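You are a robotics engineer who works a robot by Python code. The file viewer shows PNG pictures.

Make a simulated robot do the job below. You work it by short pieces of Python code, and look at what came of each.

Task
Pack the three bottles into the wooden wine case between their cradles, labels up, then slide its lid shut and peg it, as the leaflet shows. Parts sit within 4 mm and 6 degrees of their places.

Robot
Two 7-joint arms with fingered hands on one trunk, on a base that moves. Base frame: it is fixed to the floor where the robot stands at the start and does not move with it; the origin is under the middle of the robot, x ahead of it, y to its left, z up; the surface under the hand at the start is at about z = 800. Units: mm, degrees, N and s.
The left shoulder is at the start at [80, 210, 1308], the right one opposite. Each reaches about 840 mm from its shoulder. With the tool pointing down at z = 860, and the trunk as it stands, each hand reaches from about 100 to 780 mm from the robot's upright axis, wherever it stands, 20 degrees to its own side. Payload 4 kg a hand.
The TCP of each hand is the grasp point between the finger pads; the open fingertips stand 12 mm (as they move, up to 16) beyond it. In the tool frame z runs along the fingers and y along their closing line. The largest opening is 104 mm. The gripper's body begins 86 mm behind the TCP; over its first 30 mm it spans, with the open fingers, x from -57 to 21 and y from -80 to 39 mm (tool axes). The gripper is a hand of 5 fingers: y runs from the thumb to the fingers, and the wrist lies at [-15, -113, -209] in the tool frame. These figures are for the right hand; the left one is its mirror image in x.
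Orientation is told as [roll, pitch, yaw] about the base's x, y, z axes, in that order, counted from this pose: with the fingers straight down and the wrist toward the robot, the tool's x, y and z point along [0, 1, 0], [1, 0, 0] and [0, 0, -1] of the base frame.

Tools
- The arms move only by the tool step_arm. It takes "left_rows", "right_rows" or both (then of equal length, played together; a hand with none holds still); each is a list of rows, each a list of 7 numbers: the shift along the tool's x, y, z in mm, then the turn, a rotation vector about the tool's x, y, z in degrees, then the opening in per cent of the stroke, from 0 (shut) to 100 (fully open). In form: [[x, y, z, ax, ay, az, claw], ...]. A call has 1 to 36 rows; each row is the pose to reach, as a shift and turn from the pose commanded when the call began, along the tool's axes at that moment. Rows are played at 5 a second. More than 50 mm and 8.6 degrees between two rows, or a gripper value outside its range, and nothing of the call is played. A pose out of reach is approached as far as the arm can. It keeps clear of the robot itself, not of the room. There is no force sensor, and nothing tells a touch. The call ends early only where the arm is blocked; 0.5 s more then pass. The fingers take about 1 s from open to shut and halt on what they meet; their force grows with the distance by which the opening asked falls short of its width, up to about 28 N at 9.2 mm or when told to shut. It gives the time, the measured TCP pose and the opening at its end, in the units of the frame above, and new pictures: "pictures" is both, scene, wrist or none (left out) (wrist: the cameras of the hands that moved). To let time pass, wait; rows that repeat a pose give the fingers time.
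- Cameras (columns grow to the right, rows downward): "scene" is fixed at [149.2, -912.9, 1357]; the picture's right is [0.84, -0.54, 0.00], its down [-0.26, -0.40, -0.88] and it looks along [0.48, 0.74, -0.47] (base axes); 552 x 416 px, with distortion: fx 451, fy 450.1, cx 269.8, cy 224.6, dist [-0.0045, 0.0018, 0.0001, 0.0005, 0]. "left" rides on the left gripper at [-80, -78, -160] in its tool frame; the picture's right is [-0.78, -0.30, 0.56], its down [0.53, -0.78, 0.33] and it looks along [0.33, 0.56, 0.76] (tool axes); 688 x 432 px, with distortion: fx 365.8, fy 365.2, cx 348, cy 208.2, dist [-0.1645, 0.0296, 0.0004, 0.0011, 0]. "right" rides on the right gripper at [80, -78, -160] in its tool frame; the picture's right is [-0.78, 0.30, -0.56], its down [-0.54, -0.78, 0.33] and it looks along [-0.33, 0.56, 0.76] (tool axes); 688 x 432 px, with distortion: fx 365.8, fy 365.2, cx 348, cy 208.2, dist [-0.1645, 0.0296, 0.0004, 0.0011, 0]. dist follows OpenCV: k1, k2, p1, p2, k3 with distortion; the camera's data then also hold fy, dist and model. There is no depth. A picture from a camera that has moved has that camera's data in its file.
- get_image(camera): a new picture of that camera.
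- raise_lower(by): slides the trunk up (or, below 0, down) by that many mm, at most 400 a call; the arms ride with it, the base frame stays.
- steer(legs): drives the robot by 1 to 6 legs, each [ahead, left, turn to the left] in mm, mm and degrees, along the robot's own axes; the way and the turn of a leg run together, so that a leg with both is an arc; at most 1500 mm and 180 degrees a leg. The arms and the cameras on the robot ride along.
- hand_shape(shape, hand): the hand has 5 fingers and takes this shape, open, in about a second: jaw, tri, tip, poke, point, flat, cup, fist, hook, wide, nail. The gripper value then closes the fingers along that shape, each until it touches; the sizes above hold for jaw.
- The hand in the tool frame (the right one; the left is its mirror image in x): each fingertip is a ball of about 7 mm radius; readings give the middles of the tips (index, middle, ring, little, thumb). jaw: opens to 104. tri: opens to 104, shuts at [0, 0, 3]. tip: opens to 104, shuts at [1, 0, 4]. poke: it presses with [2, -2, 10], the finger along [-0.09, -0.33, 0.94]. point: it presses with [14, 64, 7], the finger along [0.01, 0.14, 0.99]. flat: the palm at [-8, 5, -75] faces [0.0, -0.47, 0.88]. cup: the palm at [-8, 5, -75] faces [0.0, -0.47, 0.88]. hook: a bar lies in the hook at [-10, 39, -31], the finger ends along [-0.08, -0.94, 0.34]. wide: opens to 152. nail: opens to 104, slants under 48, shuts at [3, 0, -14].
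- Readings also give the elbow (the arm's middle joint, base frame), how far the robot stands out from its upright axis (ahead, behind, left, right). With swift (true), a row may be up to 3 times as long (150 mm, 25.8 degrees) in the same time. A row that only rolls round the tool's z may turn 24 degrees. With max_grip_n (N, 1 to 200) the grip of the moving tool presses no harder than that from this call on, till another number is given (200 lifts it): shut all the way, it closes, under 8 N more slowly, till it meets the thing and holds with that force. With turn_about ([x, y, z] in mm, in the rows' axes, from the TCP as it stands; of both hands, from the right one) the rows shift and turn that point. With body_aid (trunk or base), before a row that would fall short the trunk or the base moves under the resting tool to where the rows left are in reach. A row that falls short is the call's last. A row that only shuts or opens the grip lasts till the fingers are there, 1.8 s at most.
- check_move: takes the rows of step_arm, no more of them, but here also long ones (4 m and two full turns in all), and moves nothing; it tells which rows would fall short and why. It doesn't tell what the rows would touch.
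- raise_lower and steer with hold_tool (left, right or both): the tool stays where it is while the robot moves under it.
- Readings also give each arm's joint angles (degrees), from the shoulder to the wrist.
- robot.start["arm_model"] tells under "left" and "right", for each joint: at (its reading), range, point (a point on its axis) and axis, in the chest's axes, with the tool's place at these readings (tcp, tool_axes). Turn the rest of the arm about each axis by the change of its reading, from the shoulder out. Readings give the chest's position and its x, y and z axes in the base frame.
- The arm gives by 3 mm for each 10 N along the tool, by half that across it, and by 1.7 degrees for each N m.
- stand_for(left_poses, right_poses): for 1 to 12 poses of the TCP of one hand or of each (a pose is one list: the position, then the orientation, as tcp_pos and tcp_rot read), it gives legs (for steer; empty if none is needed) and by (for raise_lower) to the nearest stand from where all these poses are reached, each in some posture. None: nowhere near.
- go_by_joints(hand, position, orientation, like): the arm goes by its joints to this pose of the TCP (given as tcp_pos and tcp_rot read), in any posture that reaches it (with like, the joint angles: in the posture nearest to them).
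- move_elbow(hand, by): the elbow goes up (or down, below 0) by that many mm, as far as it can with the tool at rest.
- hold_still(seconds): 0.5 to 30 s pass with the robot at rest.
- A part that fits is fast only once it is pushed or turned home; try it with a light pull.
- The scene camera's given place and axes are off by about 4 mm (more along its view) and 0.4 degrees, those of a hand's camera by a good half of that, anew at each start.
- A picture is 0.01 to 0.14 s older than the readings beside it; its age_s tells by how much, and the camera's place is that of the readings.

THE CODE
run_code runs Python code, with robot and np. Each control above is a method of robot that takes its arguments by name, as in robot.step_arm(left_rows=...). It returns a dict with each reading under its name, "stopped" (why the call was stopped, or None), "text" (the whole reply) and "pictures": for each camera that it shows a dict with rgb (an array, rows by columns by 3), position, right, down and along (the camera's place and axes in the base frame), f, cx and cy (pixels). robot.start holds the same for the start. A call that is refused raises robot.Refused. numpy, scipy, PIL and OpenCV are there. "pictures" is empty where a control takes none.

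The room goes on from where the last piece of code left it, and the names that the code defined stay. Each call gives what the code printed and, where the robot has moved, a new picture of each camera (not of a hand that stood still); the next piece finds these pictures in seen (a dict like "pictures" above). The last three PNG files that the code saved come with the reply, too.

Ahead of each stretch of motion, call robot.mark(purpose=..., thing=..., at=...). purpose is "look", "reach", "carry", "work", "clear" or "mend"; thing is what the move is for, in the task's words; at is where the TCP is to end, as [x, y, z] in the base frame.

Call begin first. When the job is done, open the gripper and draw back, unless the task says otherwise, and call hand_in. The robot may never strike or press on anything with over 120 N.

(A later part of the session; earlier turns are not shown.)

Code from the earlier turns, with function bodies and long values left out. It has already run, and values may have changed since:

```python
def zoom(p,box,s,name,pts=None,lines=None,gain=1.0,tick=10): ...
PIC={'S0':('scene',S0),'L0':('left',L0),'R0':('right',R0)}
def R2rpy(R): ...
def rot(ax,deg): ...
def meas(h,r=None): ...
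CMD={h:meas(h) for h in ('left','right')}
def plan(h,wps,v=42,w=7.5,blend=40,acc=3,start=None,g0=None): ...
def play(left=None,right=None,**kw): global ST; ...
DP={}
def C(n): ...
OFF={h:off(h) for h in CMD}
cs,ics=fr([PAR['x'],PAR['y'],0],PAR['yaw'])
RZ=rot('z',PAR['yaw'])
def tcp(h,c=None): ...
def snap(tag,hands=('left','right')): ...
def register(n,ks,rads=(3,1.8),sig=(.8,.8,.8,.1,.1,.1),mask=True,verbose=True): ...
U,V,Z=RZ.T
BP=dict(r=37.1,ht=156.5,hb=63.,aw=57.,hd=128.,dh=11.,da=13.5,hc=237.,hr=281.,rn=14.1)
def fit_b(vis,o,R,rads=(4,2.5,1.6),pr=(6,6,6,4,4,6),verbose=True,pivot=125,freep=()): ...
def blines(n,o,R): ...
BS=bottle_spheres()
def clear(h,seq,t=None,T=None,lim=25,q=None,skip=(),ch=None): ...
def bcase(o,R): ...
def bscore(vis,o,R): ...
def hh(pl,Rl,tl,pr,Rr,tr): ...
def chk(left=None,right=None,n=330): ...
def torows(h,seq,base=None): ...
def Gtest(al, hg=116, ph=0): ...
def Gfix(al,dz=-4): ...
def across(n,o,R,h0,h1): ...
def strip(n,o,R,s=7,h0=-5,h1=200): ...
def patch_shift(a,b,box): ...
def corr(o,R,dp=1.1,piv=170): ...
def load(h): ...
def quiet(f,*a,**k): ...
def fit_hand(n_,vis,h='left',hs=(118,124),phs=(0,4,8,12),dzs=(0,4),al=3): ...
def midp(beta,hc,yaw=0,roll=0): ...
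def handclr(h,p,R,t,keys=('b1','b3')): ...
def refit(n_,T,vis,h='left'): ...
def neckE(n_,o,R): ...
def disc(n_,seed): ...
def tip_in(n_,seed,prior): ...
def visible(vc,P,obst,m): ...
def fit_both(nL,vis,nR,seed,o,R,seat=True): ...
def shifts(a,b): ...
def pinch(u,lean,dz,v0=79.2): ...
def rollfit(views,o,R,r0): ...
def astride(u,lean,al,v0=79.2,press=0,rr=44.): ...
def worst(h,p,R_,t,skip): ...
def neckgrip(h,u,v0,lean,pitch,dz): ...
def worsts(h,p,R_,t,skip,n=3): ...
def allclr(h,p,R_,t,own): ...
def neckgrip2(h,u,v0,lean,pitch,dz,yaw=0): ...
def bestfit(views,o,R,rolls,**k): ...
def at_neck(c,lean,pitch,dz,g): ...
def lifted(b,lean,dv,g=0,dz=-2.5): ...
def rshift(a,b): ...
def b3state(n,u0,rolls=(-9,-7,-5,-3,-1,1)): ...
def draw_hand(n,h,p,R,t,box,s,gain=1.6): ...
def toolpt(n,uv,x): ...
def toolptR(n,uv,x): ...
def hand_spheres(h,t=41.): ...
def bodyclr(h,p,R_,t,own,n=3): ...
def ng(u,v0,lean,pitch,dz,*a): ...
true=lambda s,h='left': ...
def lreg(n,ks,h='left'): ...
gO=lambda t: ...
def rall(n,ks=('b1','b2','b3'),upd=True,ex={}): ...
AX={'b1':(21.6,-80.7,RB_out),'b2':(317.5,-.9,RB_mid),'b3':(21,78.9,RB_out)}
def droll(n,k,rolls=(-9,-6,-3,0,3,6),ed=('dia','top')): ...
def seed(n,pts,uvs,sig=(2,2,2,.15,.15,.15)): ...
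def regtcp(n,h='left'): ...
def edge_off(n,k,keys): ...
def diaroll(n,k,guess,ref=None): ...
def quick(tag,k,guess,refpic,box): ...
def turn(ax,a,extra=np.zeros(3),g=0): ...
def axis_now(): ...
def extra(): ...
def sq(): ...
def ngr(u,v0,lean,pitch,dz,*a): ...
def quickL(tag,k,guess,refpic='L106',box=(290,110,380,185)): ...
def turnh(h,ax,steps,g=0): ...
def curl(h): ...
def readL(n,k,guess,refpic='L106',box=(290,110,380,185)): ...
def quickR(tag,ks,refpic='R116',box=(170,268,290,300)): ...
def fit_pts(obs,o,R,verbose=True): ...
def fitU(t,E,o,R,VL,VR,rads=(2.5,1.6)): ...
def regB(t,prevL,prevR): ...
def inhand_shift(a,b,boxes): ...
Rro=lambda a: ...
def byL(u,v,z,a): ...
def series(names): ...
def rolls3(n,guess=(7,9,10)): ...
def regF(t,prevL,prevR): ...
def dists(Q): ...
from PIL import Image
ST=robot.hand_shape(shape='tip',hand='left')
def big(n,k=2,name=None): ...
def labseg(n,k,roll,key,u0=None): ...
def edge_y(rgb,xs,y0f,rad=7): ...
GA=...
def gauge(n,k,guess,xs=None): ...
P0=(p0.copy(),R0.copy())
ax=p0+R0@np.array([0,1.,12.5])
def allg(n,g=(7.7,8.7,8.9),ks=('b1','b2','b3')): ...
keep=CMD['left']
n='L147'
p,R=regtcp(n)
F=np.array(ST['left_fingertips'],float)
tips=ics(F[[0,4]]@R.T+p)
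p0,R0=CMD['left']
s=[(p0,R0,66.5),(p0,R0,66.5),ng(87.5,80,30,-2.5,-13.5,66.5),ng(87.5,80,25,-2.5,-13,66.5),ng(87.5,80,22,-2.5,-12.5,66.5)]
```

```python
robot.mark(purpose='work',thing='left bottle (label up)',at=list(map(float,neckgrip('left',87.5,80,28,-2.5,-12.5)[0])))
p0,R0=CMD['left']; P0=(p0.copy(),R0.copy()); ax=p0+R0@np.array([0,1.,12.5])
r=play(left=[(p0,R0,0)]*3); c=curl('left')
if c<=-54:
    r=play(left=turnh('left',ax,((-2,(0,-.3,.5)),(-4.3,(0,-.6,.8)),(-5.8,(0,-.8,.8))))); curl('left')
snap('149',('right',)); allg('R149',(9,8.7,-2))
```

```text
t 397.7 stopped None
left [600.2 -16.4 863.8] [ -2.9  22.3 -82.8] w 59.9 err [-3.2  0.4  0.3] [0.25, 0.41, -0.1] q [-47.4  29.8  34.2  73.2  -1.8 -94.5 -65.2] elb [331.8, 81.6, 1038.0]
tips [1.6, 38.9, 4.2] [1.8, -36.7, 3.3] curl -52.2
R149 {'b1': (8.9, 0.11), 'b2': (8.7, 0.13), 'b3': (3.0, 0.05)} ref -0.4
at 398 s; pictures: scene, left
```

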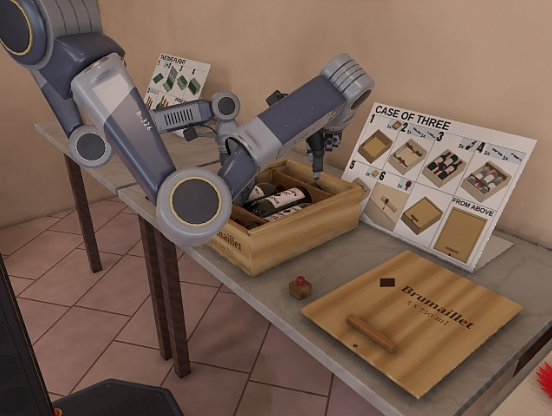

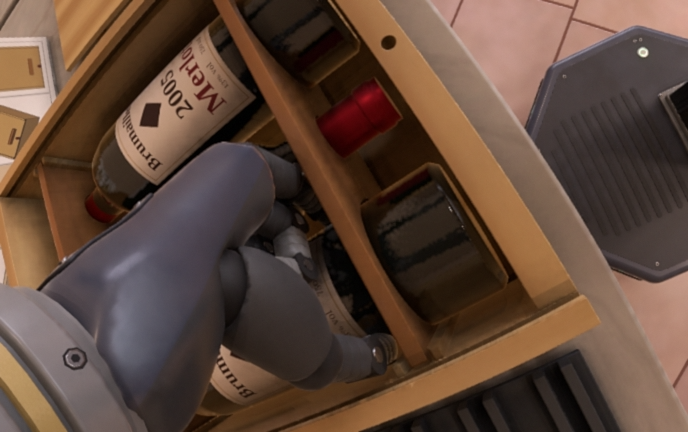

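```python
r=play(left=[(p0,R0,0)]+turnh('left',ax,((-1.2,(0,-.2,.3)),(-3,(0,-.4,.6)),(-4.8,(0,-.6,.8)),(-5.8,(0,-.8,.8))))); curl('left')
snap('150',('right',)); allg('R150',(9,8.7,-2))
```

```text
t 399.1 stopped None
left [602.  -20.1 865.4] [ -2.7  27.9 -82.7] w 49.9 err [-1.6 -1.4  1.6] [0.08, 0.19, -0.06] q [-48.6  32.6  33.3  69.5  -8.1 -95.3 -62.7] elb [340.2, 71.6, 1047.5]
tips [1.7, 36.3, 3.8] [0.8, -32.4, 3.7] curl -58.4
R150 {'b1': (9.4, 0.04), 'b2': (8.7, 0.14), 'b3': (1.0, 0.03)} ref -1.05
at 399 s; pictures: scene, left
```

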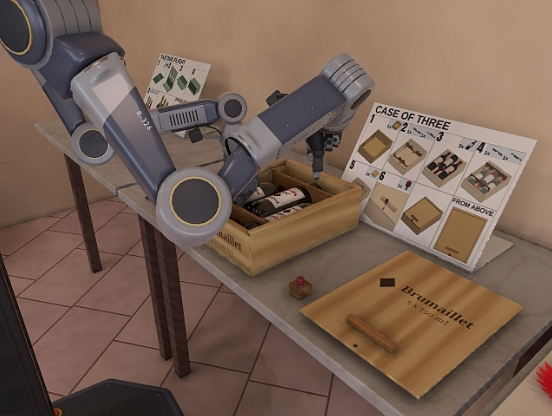

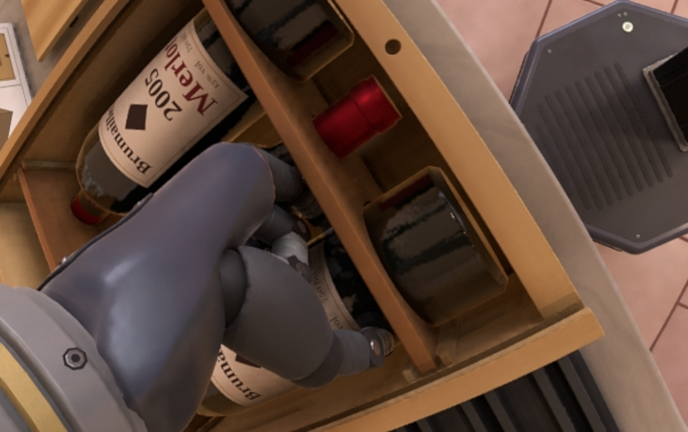

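```python
print(BS[:6]); print(ST['left_fingertips'])
snap('150',('left',))
ims=[]
for n in ('L144','L145','L146','L147','L150'):
    a=PIC[n][1]['rgb'][150:400,240:440].astype(np.float32); a=np.clip(a*2.0,0,255).astype(np.uint8); ims.append(np.array(Image.fromarray(a).resize((500,625),Image.LANCZOS)))
Image.fromarray(np.vstack([np.hstack(ims[:3]),np.hstack(ims[3:]+[ims[0]*0])])).save('z.png')
```

```text
[[ 34.    0.    0.    0. ]
 [ 31.4  13.    0.    0. ]
 [ 24.   24.    0.    0. ]
 [ 13.   31.4   0.    0. ]
 [  0.   34.    0.    0. ]
 [-13.   31.4   0.    0. ]]
[[1.7, 36.3, 3.8], [9.0, -3.9, -58.4], [24.4, -5.0, -64.5], [36.2, -7.3, -70.2], [0.8, -32.4, 3.7]]
at 399 s; pictures: z.png
```

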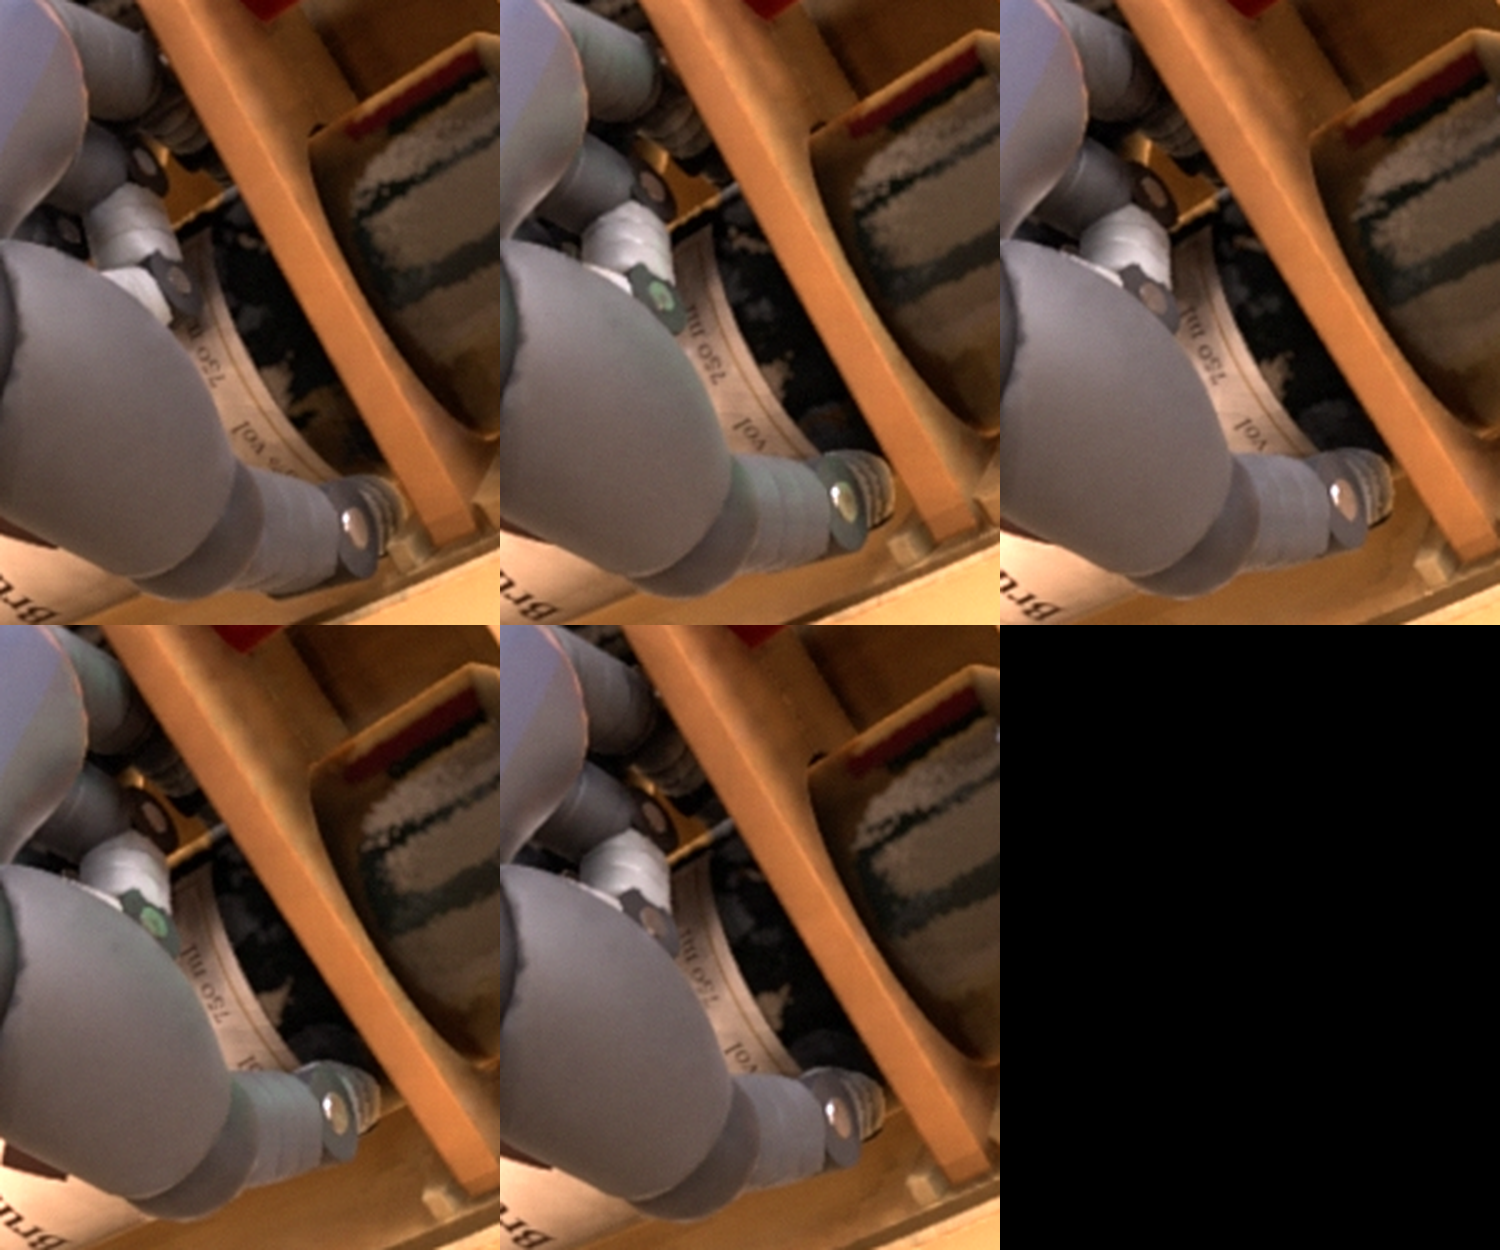

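```python
keep=CMD['left']; CMD['left']=P0
s=turnh('left',ax,((-7.2,(0,-.9,1.4)),(-8.6,(0,-1.1,1.8)),(-9.8,(0,-1.2,1.8)))); CMD['left']=keep
r=play(left=s); curl('left')
snap('151'); allg('R151',(9,8.7,-2))
```

```text
t 400.2 stopped None
left [601.4 -22.1 865.5] [ -3.   31.6 -83.1] w 48.6 err [-2.4 -2.2  1. ] [-0.25, 0.4, -0.29] q [-48.5  34.3  31.7  66.6 -11.2 -95.9 -61. ] elb [344.6, 65.1, 1049.8]
tips [1.7, 36.3, 3.8] [0.8, -32.4, 3.7] curl -58.4
R151 {'b1': (9.6, 0.11), 'b2': (8.9, 0.13), 'b3': (-3.0, 0.07)} ref -0.71
at 400 s; pictures: scene, left
```

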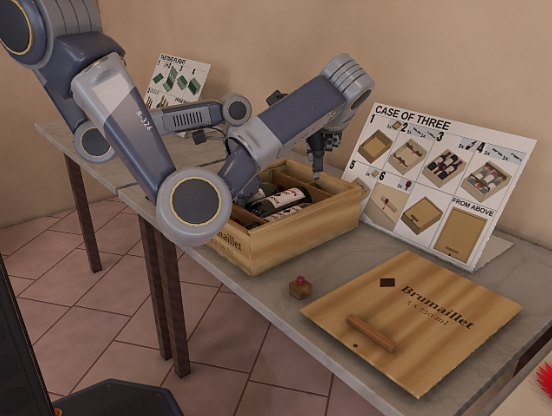

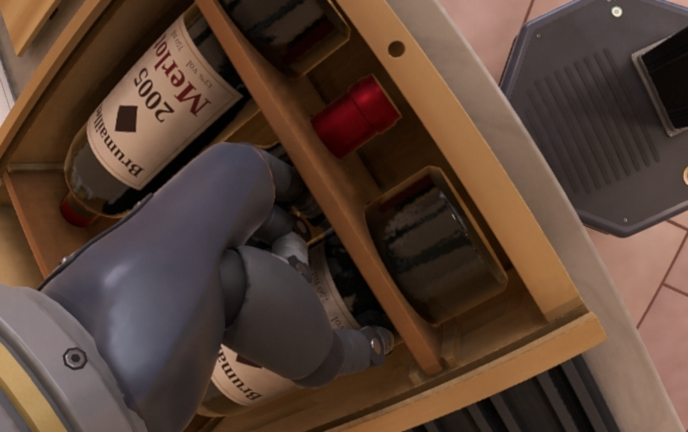

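```python
robot.mark(purpose='clear',thing='left bottle (label up)',at=list(map(float,neckgrip('left',87.5,80,24,-2.5,-62)[0])))
keep=CMD['left']; CMD['left']=P0
s=turnh('left',ax,((-9.1,(0,-1.1,1.2)),)); CMD['left']=keep
p1,R1,_=s[0]
s=s+[(p1,R1,66.5),(p1,R1,66.5)]+plan('left',[ng(87.5,80,27,-2.5,-24,66.5,9),ng(87.5,80,22,-2.5,-45,67,14),ng(87.5,80,18,-2.5,-72,67,20)],v=14,blend=10,start=(p1,R1),g0=66.5)
clear('left',true(s[3:]),lim=6)
r=play(left=s)
snap('152'); allg('R152',(9,8.7,-2))
big('R152')
```

```text
6 rows; closest: {('hand', 'b3'): (-0.4, 0), ('hand', 'b2'): (1.6, 0), ('hand', 'upF'): (2.7, 0)}
t 403.7 stopped None
left [603.8 -34.3 922.2] [ -2.6  18.5 -82.6] w 72.8 err [-1.8 -0.1  1.8] [0.48, 0.16, -0.02] q [ -48.4   34.1   35.    79.1   -1.  -101.8  -64.1] elb [343.2, 67.4, 1049.9]
R152 {'b1': (9.7, 0.12), 'b2': (9.0, 0.14), 'b3': (-5.0, 0.09)} ref -0.57
at 404 s; pictures: scene, left, R152.png
```

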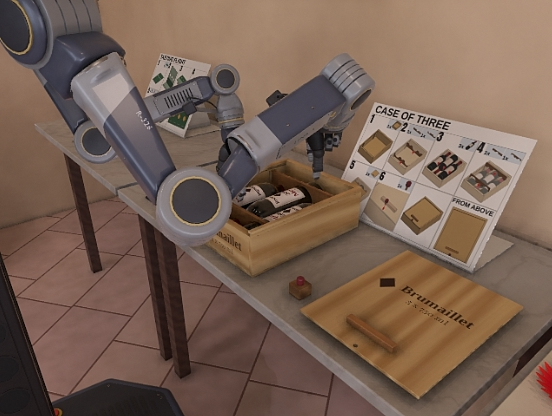

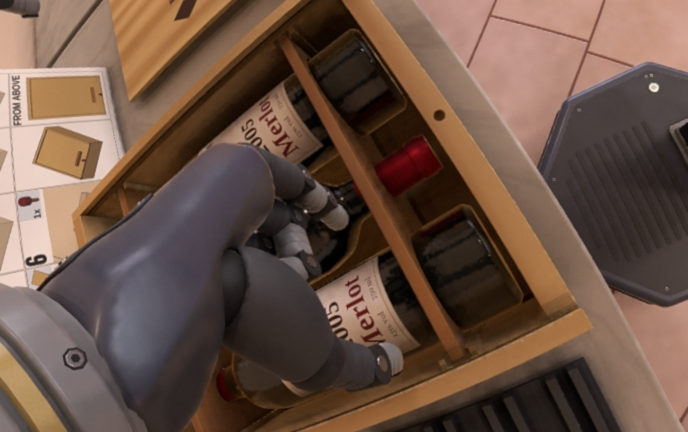

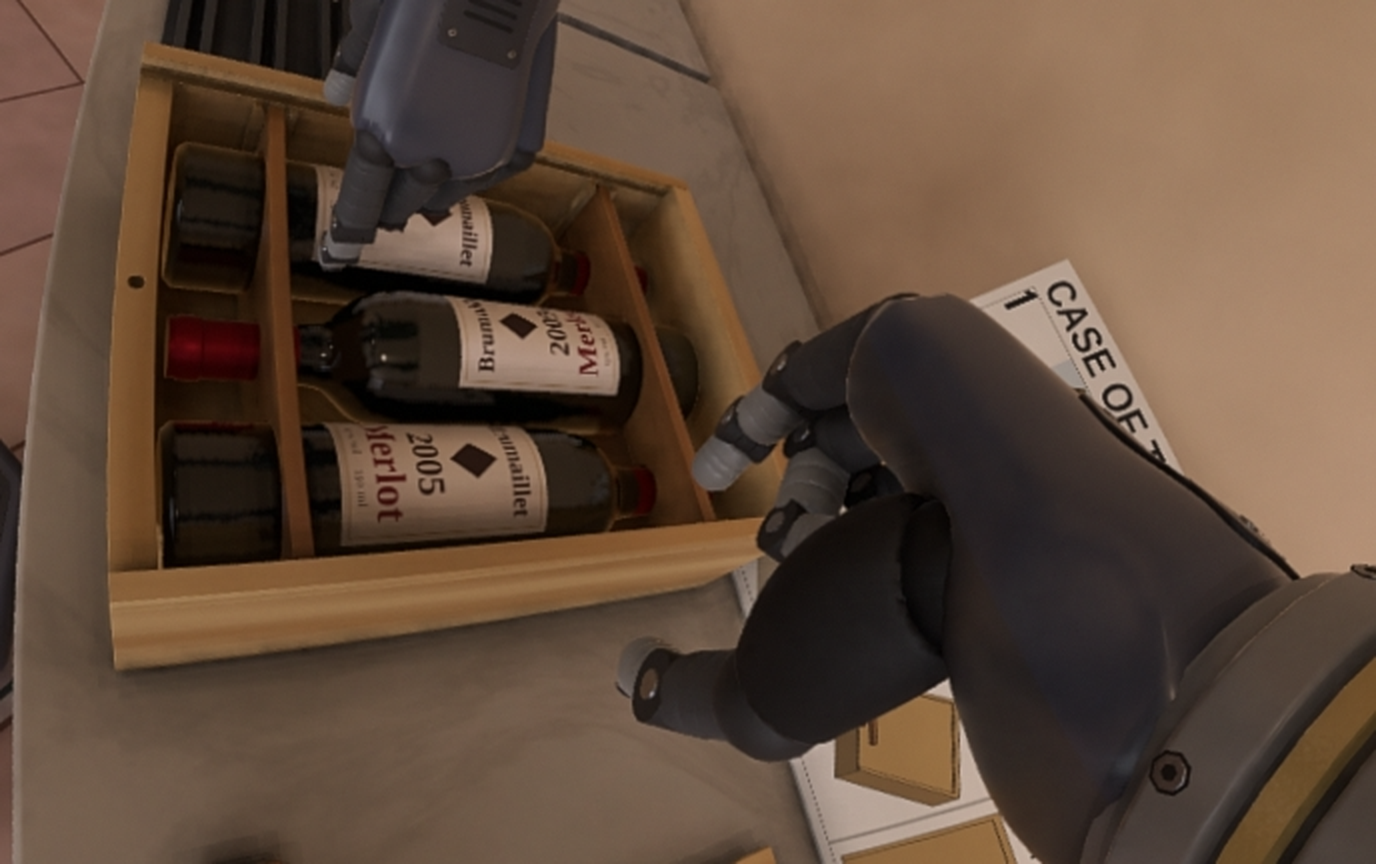

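```python
OFF['left']=(np.array([-2.2,-0.5,1.0]),np.eye(3))
s=plan('left',[ng(150,30,5,8,-110,77,40),ng(248,0,-5,19,-95,77,40),ng(248,0,-5,19,-45,77,20)],blend=30)
q=np.array(ST['left_joint angles'],float)
q=clear('left',true(s),q=q); print(np.round(q))
print(min(hh(p_,R_,7.5+g*.52,*CMD['right'],31)[0] for p_,R_,g in s))
for lean in (-6,-5,0,5,7):
  for g in (72,77):
    p,R=neckgrip('left',248,0,lean,19,-11); print(lean,g,bodyclr('left',p,R,7.5+g*.52,'b2',4), hh(p,R,47,*CMD['right'],31)[0])
chk(left=s);
```

```text
9 rows; closest: {('hand', 'upF'): (22.5, 0), ('hand', 'upB'): (13.4, 8), ('hand', 'b3'): (17.6, 8), ('hand', 'b2'): (19.0, 8)}
[-35.  42.  40.  55.  16. -67. -93.]
109.5
-6 72 b2 2.6@42,-10 b3 2.9@-47,-19 upB 7.9@-1,-43 b1 10.8@44,3 146.4
-6 77 b3 1.9@-48,-19 b2 2.9@-1,-37 upB 7.9@-1,-43 b1 9.1@47,3 146.4
-5 72 b2 2.6@42,-10 b3 3.6@-47,-19 upB 8.0@-1,-43 b1 10.5@44,3 145.3
-5 77 b3 2.6@-48,-19 b2 2.9@-1,-37 upB 8.0@-1,-43 b1 8.7@47,3 145.3
0 72 b2 2.6@42,-10 b3 6.8@-46,-14 upB 7.2@26,-43 b1 8.8@44,-1 139.8
0 77 b2 2.9@-1,-37 b3 5.7@-48,-8 b1 7.2@46,-1 upB 7.2@26,-43 139.8
5 72 b2 2.6@42,-10 upB 5.4@26,-43 b1 6.7@42,-10 b3 9.7@-46,-8 135.2
5 77 b2 3.0@-1,-37 b1 5.3@45,-5 upB 5.4@26,-43 b3 8.4@-47,-3 135.2
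7 72 b2 2.6@42,-10 upB 4.7@26,-43 b1 5.8@42,-15 b3 10.8@-45,-3 133.6
7 77 b2 3.0@-1,-37 b1 4.5@44,-10 upB 4.7@26,-43 b3 9.3@-47,-3 133.6
9 rows: every row is in reach left
at 404 s; pictures: scene
```

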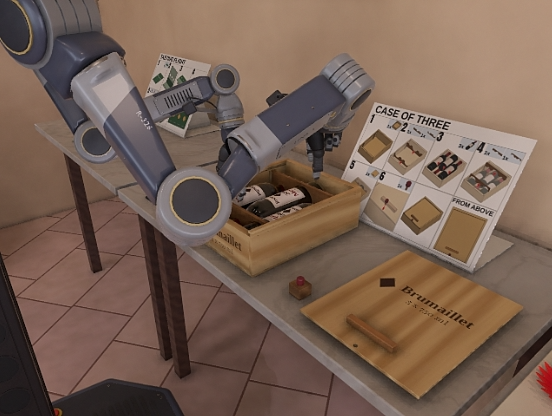

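```python
robot.mark(purpose='mend',thing='middle bottle (label up)',at=list(map(float,neckgrip('left',248,0,-3,19,-11)[0])))
s=plan('left',[ng(150,30,5,8,-110,75,40),ng(248,0,-3,19,-95,75,40),ng(248,0,-3,19,-42,75,20)],blend=30)
r=play(left=s)
snap('153'); allg('R153',(9,8.7,-5))
print(ics(meas('left')[0]).round(1),ics(neckgrip('left',248,0,-3,19,-42)[0]).round(1))
big('R153'); big('L153')
```

```text
t 405.9 stopped None
left [768.  -66.9 893.5] [ 18.6  -3.  -82.5] w 80.1 err [-3.   1.7  1.3] [-0.05, 0.4, 0.02] q [-35.7  42.   38.7  54.7  13.5 -66.8 -91.5] elb [397.6, 69.3, 1075.1]
R153 {'b1': (9.7, 0.13), 'b2': (9.0, 0.12), 'b3': (-5.1, 0.09)} ref -0.5
[247.4   4.5 893.5] [248.    2.2 893.2]
at 406 s; pictures: scene, left, R153.png, L153.png
```

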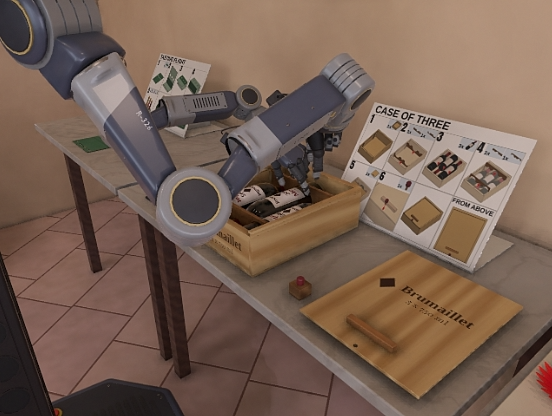

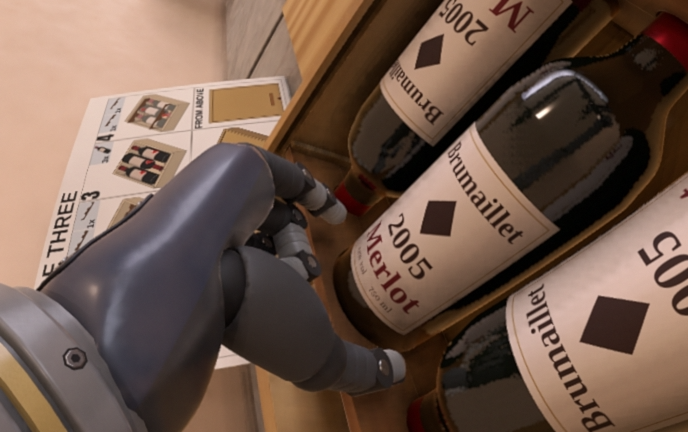

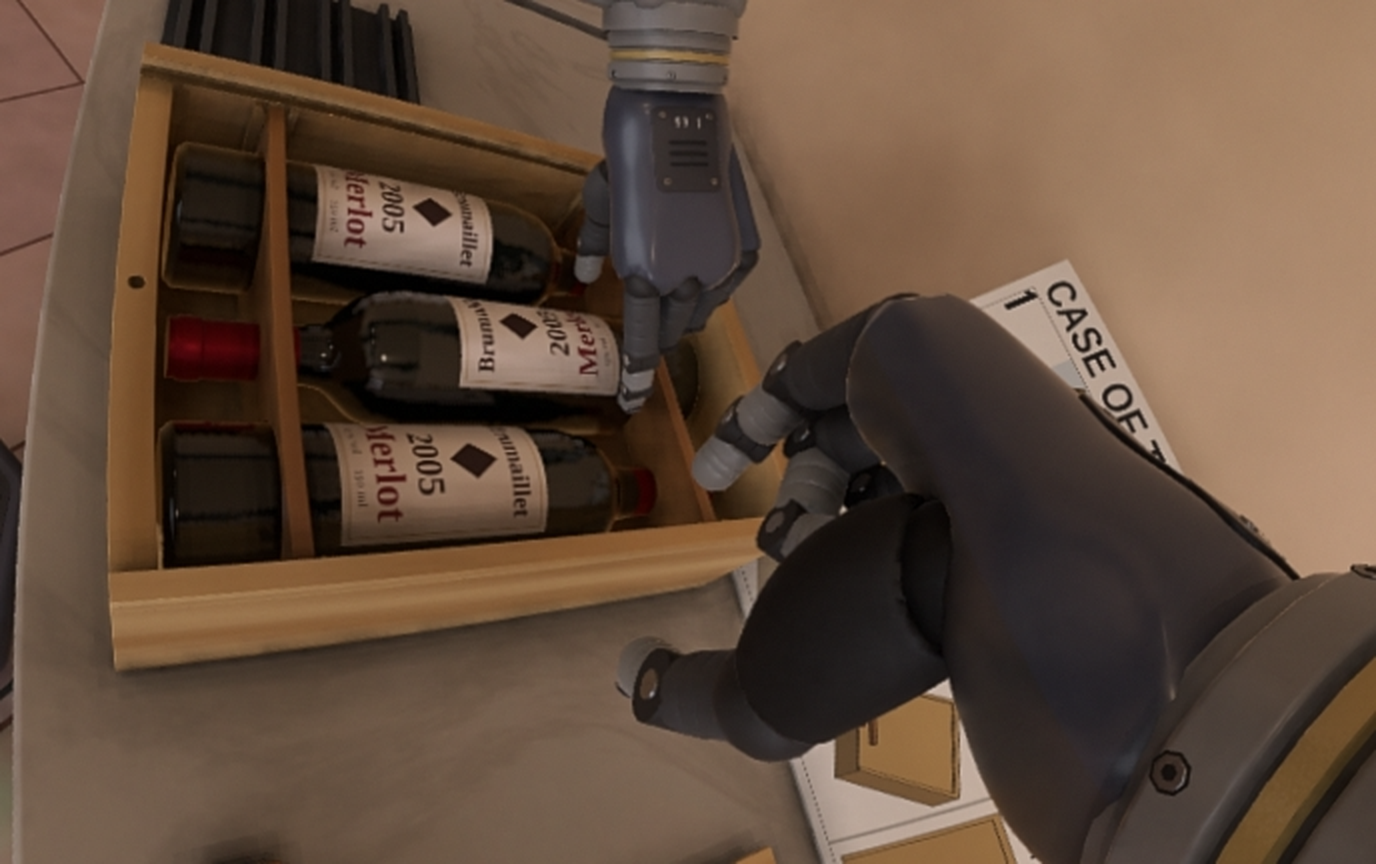

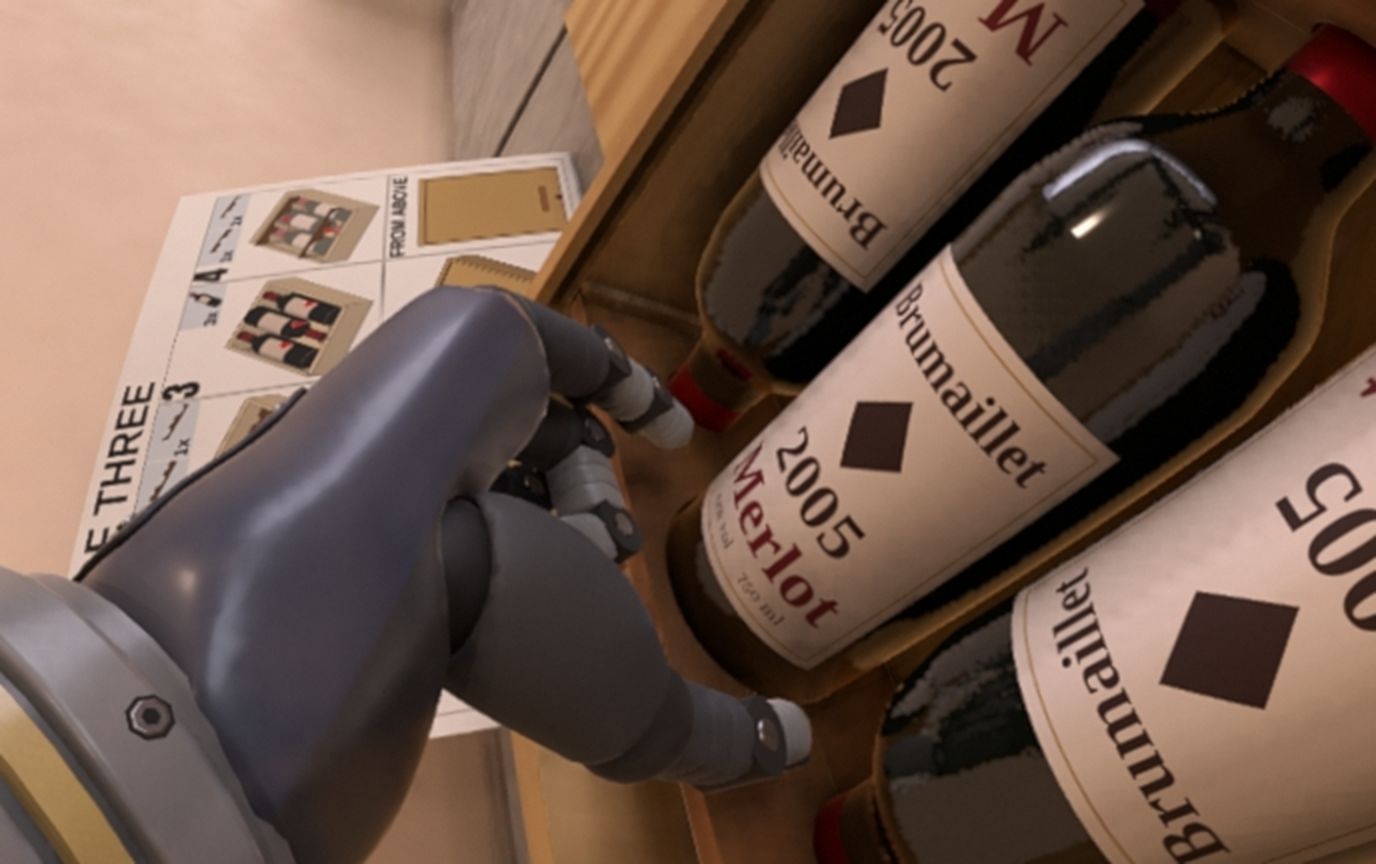

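```python
print(BP)
print(rolls3('R153',(9,9,-5)))
```

```text
(vis, o, R, rads=(4, 2.5, 1.6), pr=(6, 6, 6, 4, 4, 6), verbose=True, pivot=125, freep=())
{'r': np.float64(37.18679482208722), 'ht': np.float64(162.19219908849865), 'hb': 64, 'aw': np.float64(57.30667335535987), 'hd': np.float64(127.01783691235465), 'dh': np.float64(11.847326308750551), 'da': np.float64(15.348119450785632), 'hc': np.float64(237.01580722508876), 'hr': 281.0, 'rn': 14.35}
[10.5, 9.1, -4.8]
at 406 s; pictures: none, as the robot has not moved
```

```python
DP['L153']=np.zeros(6)
res_={}
for k,g,ed in (('b2',9,['dia','top','bot','side+1','side-1']),('b3',-5,['dia','top','side+1','side-1']),('b1',10,['dia','top','side+1','side-1'])):
    _,v0,Rn=AX[k]; u0={'b1':22.3,'b2':316.6,'b3':23}[k]; best=None
    for du in (-3,0,3):
      for dv in (-2,0,2):
        try: a,b=fit_b({'L153':ed},cs(u0+du,v0+dv,851.3),rot(U,-g)@Rn,rads=(6,4,2.5,1.8),pr=(3,3,4,.5,.5,20),verbose=False)
        except Exception as e: continue
        sc=bscore({'L153':ed},a,b)
        if best is None or sc>best[0]: best=(sc,a,b)
    print(k,best[0],end=' '); bcase(*best[1:]); res_[k]=best[1:]
    a,b=fit_b({'L153':ed},*best[1:],rads=(1.8,),pr=(3,3,4,.5,.5,20))
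zoom(C('L153'),(300,0,688,432),3,'z.png',lines=sum([blines('L153',*res_[k]) for k in res_],[]))
```

```text
b2 126 base [317.   -1.  848.5] top [ 22.2   3.5 856.5] label roll 9.7
sd [0.34, 0.14, 0.26, 0.1, 0.2, 0.23] [('L153', 'dia', 29, -0.0), ('L153', 'top', 30, 0.0), ('L153', 'bot', 20, 0.0), ('L153', 'side+1', 47, -0.0)]
b3 94 base [ 21.4  82.  861.9] top [315.6  76.5 841.2] label roll -1.8
sd [0.67, 0.2, 0.41, 0.22, 0.31, 0.28] [('L153', 'dia', 26, 0.1), ('L153', 'top', 28, -0.0), ('L153', 'side+1', 45, 0.1)]
b1 95 base [ 22.8 -73.7 854.5] top [317.6 -81.9 848.4] label roll 9.8
sd [0.47, 0.52, 0.3, 0.27, 0.35, 0.51] [('L153', 'dia', 26, -0.2), ('L153', 'top', 18, 0.0), ('L153', 'side-1', 51, 0.1)]
at 406 s; pictures: z.png
```

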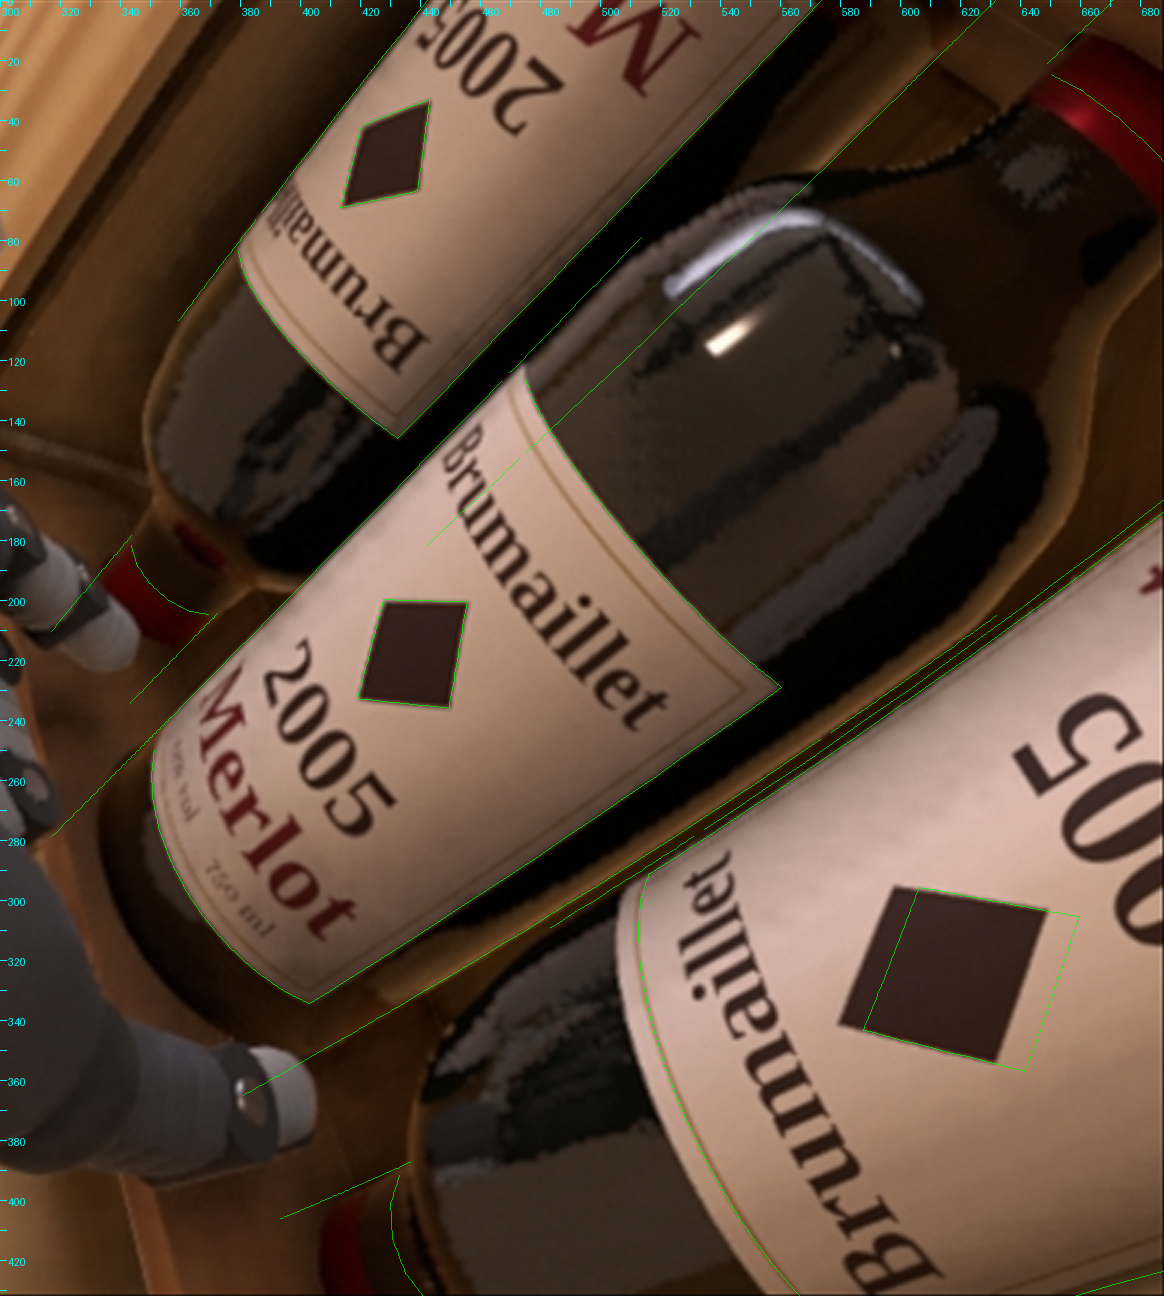

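```python
p,R=tcp('left'); print(ics(p).round(1), 'off',(p-CMD['left'][0]).round(1))
o_=p-CMD['left'][0]; OFF['left']=(.5*o_+.5*np.array([-2.2,-0.5,1.0])+np.array([0,0,.4]),np.eye(3)); print(OFF['left'][0])
s=plan('left',[ng(248,0.3,-3,19,-25,75,12),ng(248,0.3,-3,19,-10.5,75,8)],v=12,blend=10)
r=play(left=s); curl('left')
snap('154'); allg('R154',(9,8.7,-5)); print(ics(tcp('left')[0]).round(1),ics(neckgrip('left',248,0.3,-3,19,-10.5)[0]).round(1))
big('L154'); zoom(PIC['R154'][1],(200,60,400,260),5,'z.png',gain=1.5)
```

```text
[247.4   5.  892.5] off [-3.1  2.2  0.3]
[-2.7  0.9  1. ]
t 407.2 stopped None
left [769.8 -71.6 861.6] [ 18.6  -3.  -82.5] w 80.1 err [-1.9 -0.3  0.8] [-0.05, 0.4, 0.02] q [-34.5  41.7  38.6  48.3  14.9 -61.1 -94.4] elb [399.1, 73.8, 1072.8]
tips [-0.2, 46.2, 4.1] [0.0, -47.3, 2.8] curl -47.9
R154 {'b1': (9.8, 0.12), 'b2': (8.9, 0.13), 'b3': (-5.6, 0.1)} ref -0.44
[247.8  -0.1 860.4] [248.    0.8 861.8]
at 407 s; pictures: scene, left, L154.png, z.png
```

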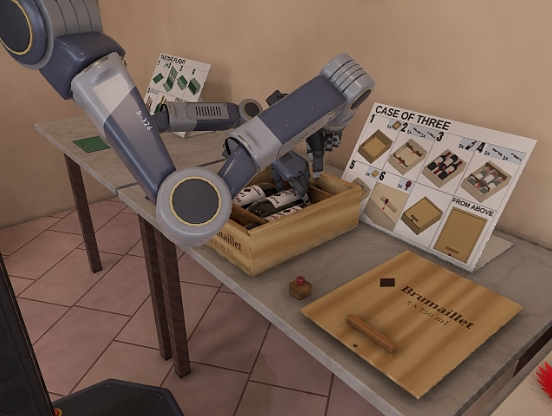

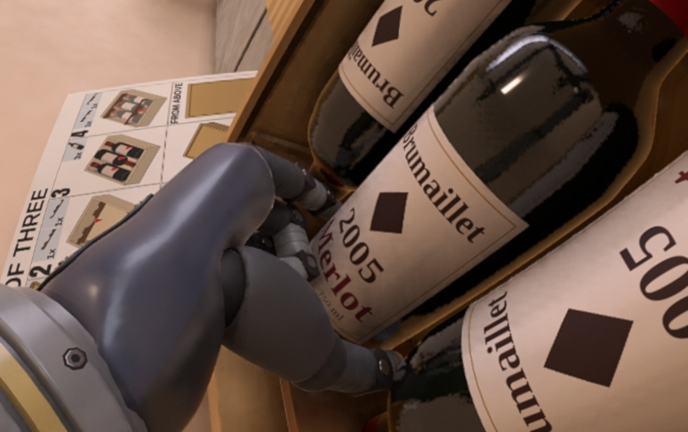

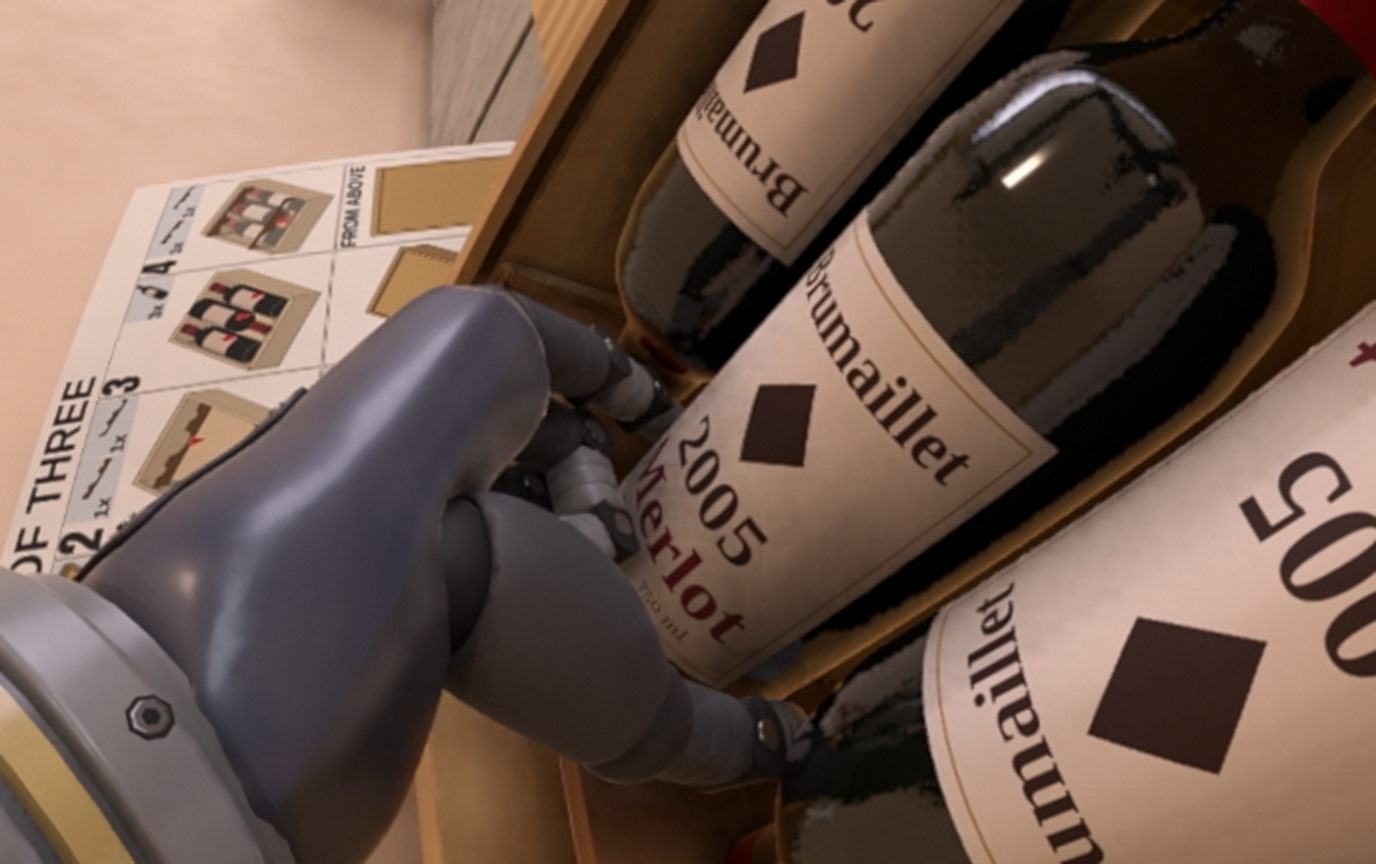

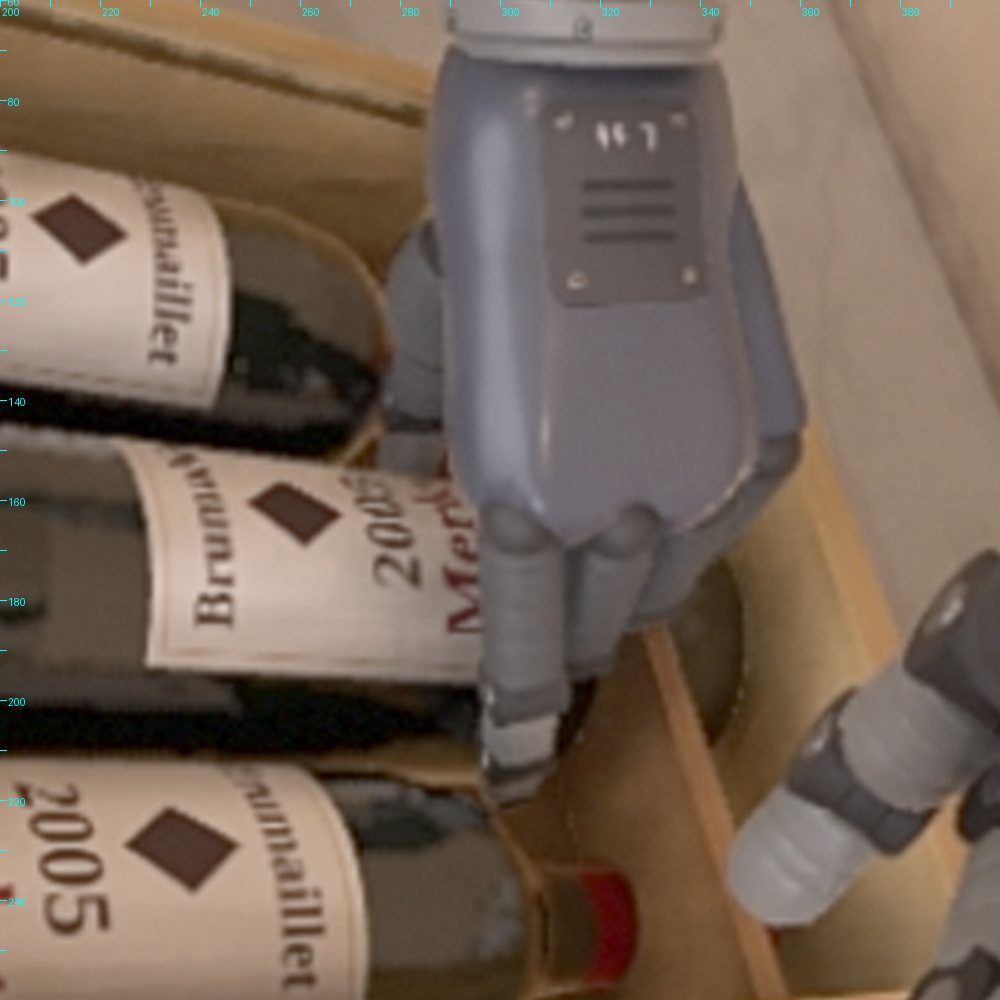

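```python
robot.mark(purpose='work',thing='middle bottle (label up)',at=list(map(float,neckgrip('left',248,0.3,4,19,-10.5)[0])))
p0,R0=CMD['left']; P0=(p0.copy(),R0.copy()); ax=cs(248,0.3,851.3)-OFF['left'][0]+np.array([0,0,1.])
r=play(left=[(p0,R0,0)]*4+turnh('left',ax,((-1.5,(0,0,.6)),(-3.8,(0,0,1.2)),(-6,(0,0,1.4)),(-7.3,(0,0,1.4)))),max_grip_n=18); curl('left')
snap('155',('right',)); allg('R155',(9.7,2,-5.5))
```

```text
t 409.5 stopped None
left [769.6 -73.6 862.5] [ 18.9   4.  -82.8] w 63.8 err [-2.2 -1.1  0.4] [-0.31, 0.06, -0.25] q [-35.1  43.8  35.1  46.7   6.9 -61.3 -88.5] elb [404.8, 66.8, 1079.4]
tips [0.7, 41.0, 3.9] [-0.4, -37.7, 3.0] curl -57.6
R155 {'b1': (9.7, 0.07), 'b2': (1.5, 0.11), 'b3': (-5.3, 0.1)} ref -0.82
at 409 s; pictures: scene, left
```

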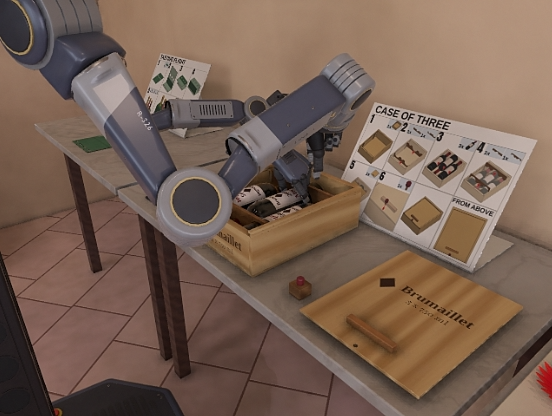

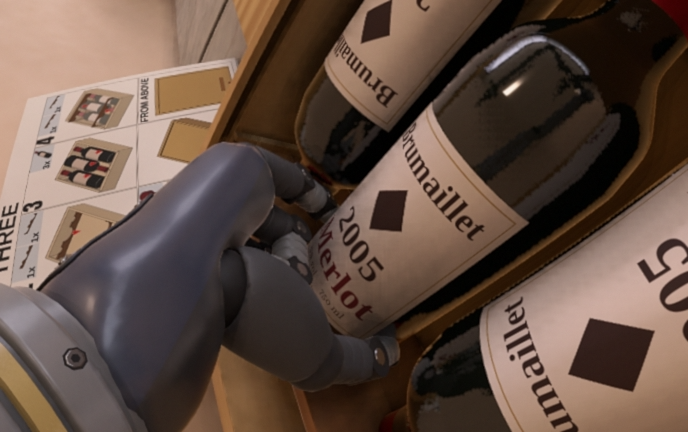

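```python
keep=CMD['left']; CMD['left']=P0
s=turnh('left',ax,((-8.1,(0,.8,.7)),)); CMD['left']=keep
p1,R1,_=s[0]
robot.mark(purpose='clear',thing='middle bottle (label up)',at=list(map(float,neckgrip('left',248,0.3,4,19,-62)[0])))
s=s+[(p1,R1,0),(p1,R1,76),(p1,R1,76)]+plan('left',[ng(248,0.3,4.5,19,-25,76,9),ng(246,0.3,2,19,-62,76,20)],v=14,blend=10,start=(p1,R1),g0=76)
r=play(left=s)
snap('156'); allg('R156',(9.7,2,-5.5))
```

```text
t 412.5 stopped None
left [767.7 -74.8 911.9] [ 18.7   2.2 -82.5] w 78.5 err [-2.4 -0.6 -0.3] [0.16, 0.32, 0.06] q [-37.4  44.7  36.5  55.5   6.3 -69.3 -85.8] elb [403.0, 53.2, 1083.3]
R156 {'b1': (9.9, 0.12), 'b2': (3.6, 0.15), 'b3': (-6.0, 0.09)} ref -0.44
at 412 s; pictures: scene, left
```

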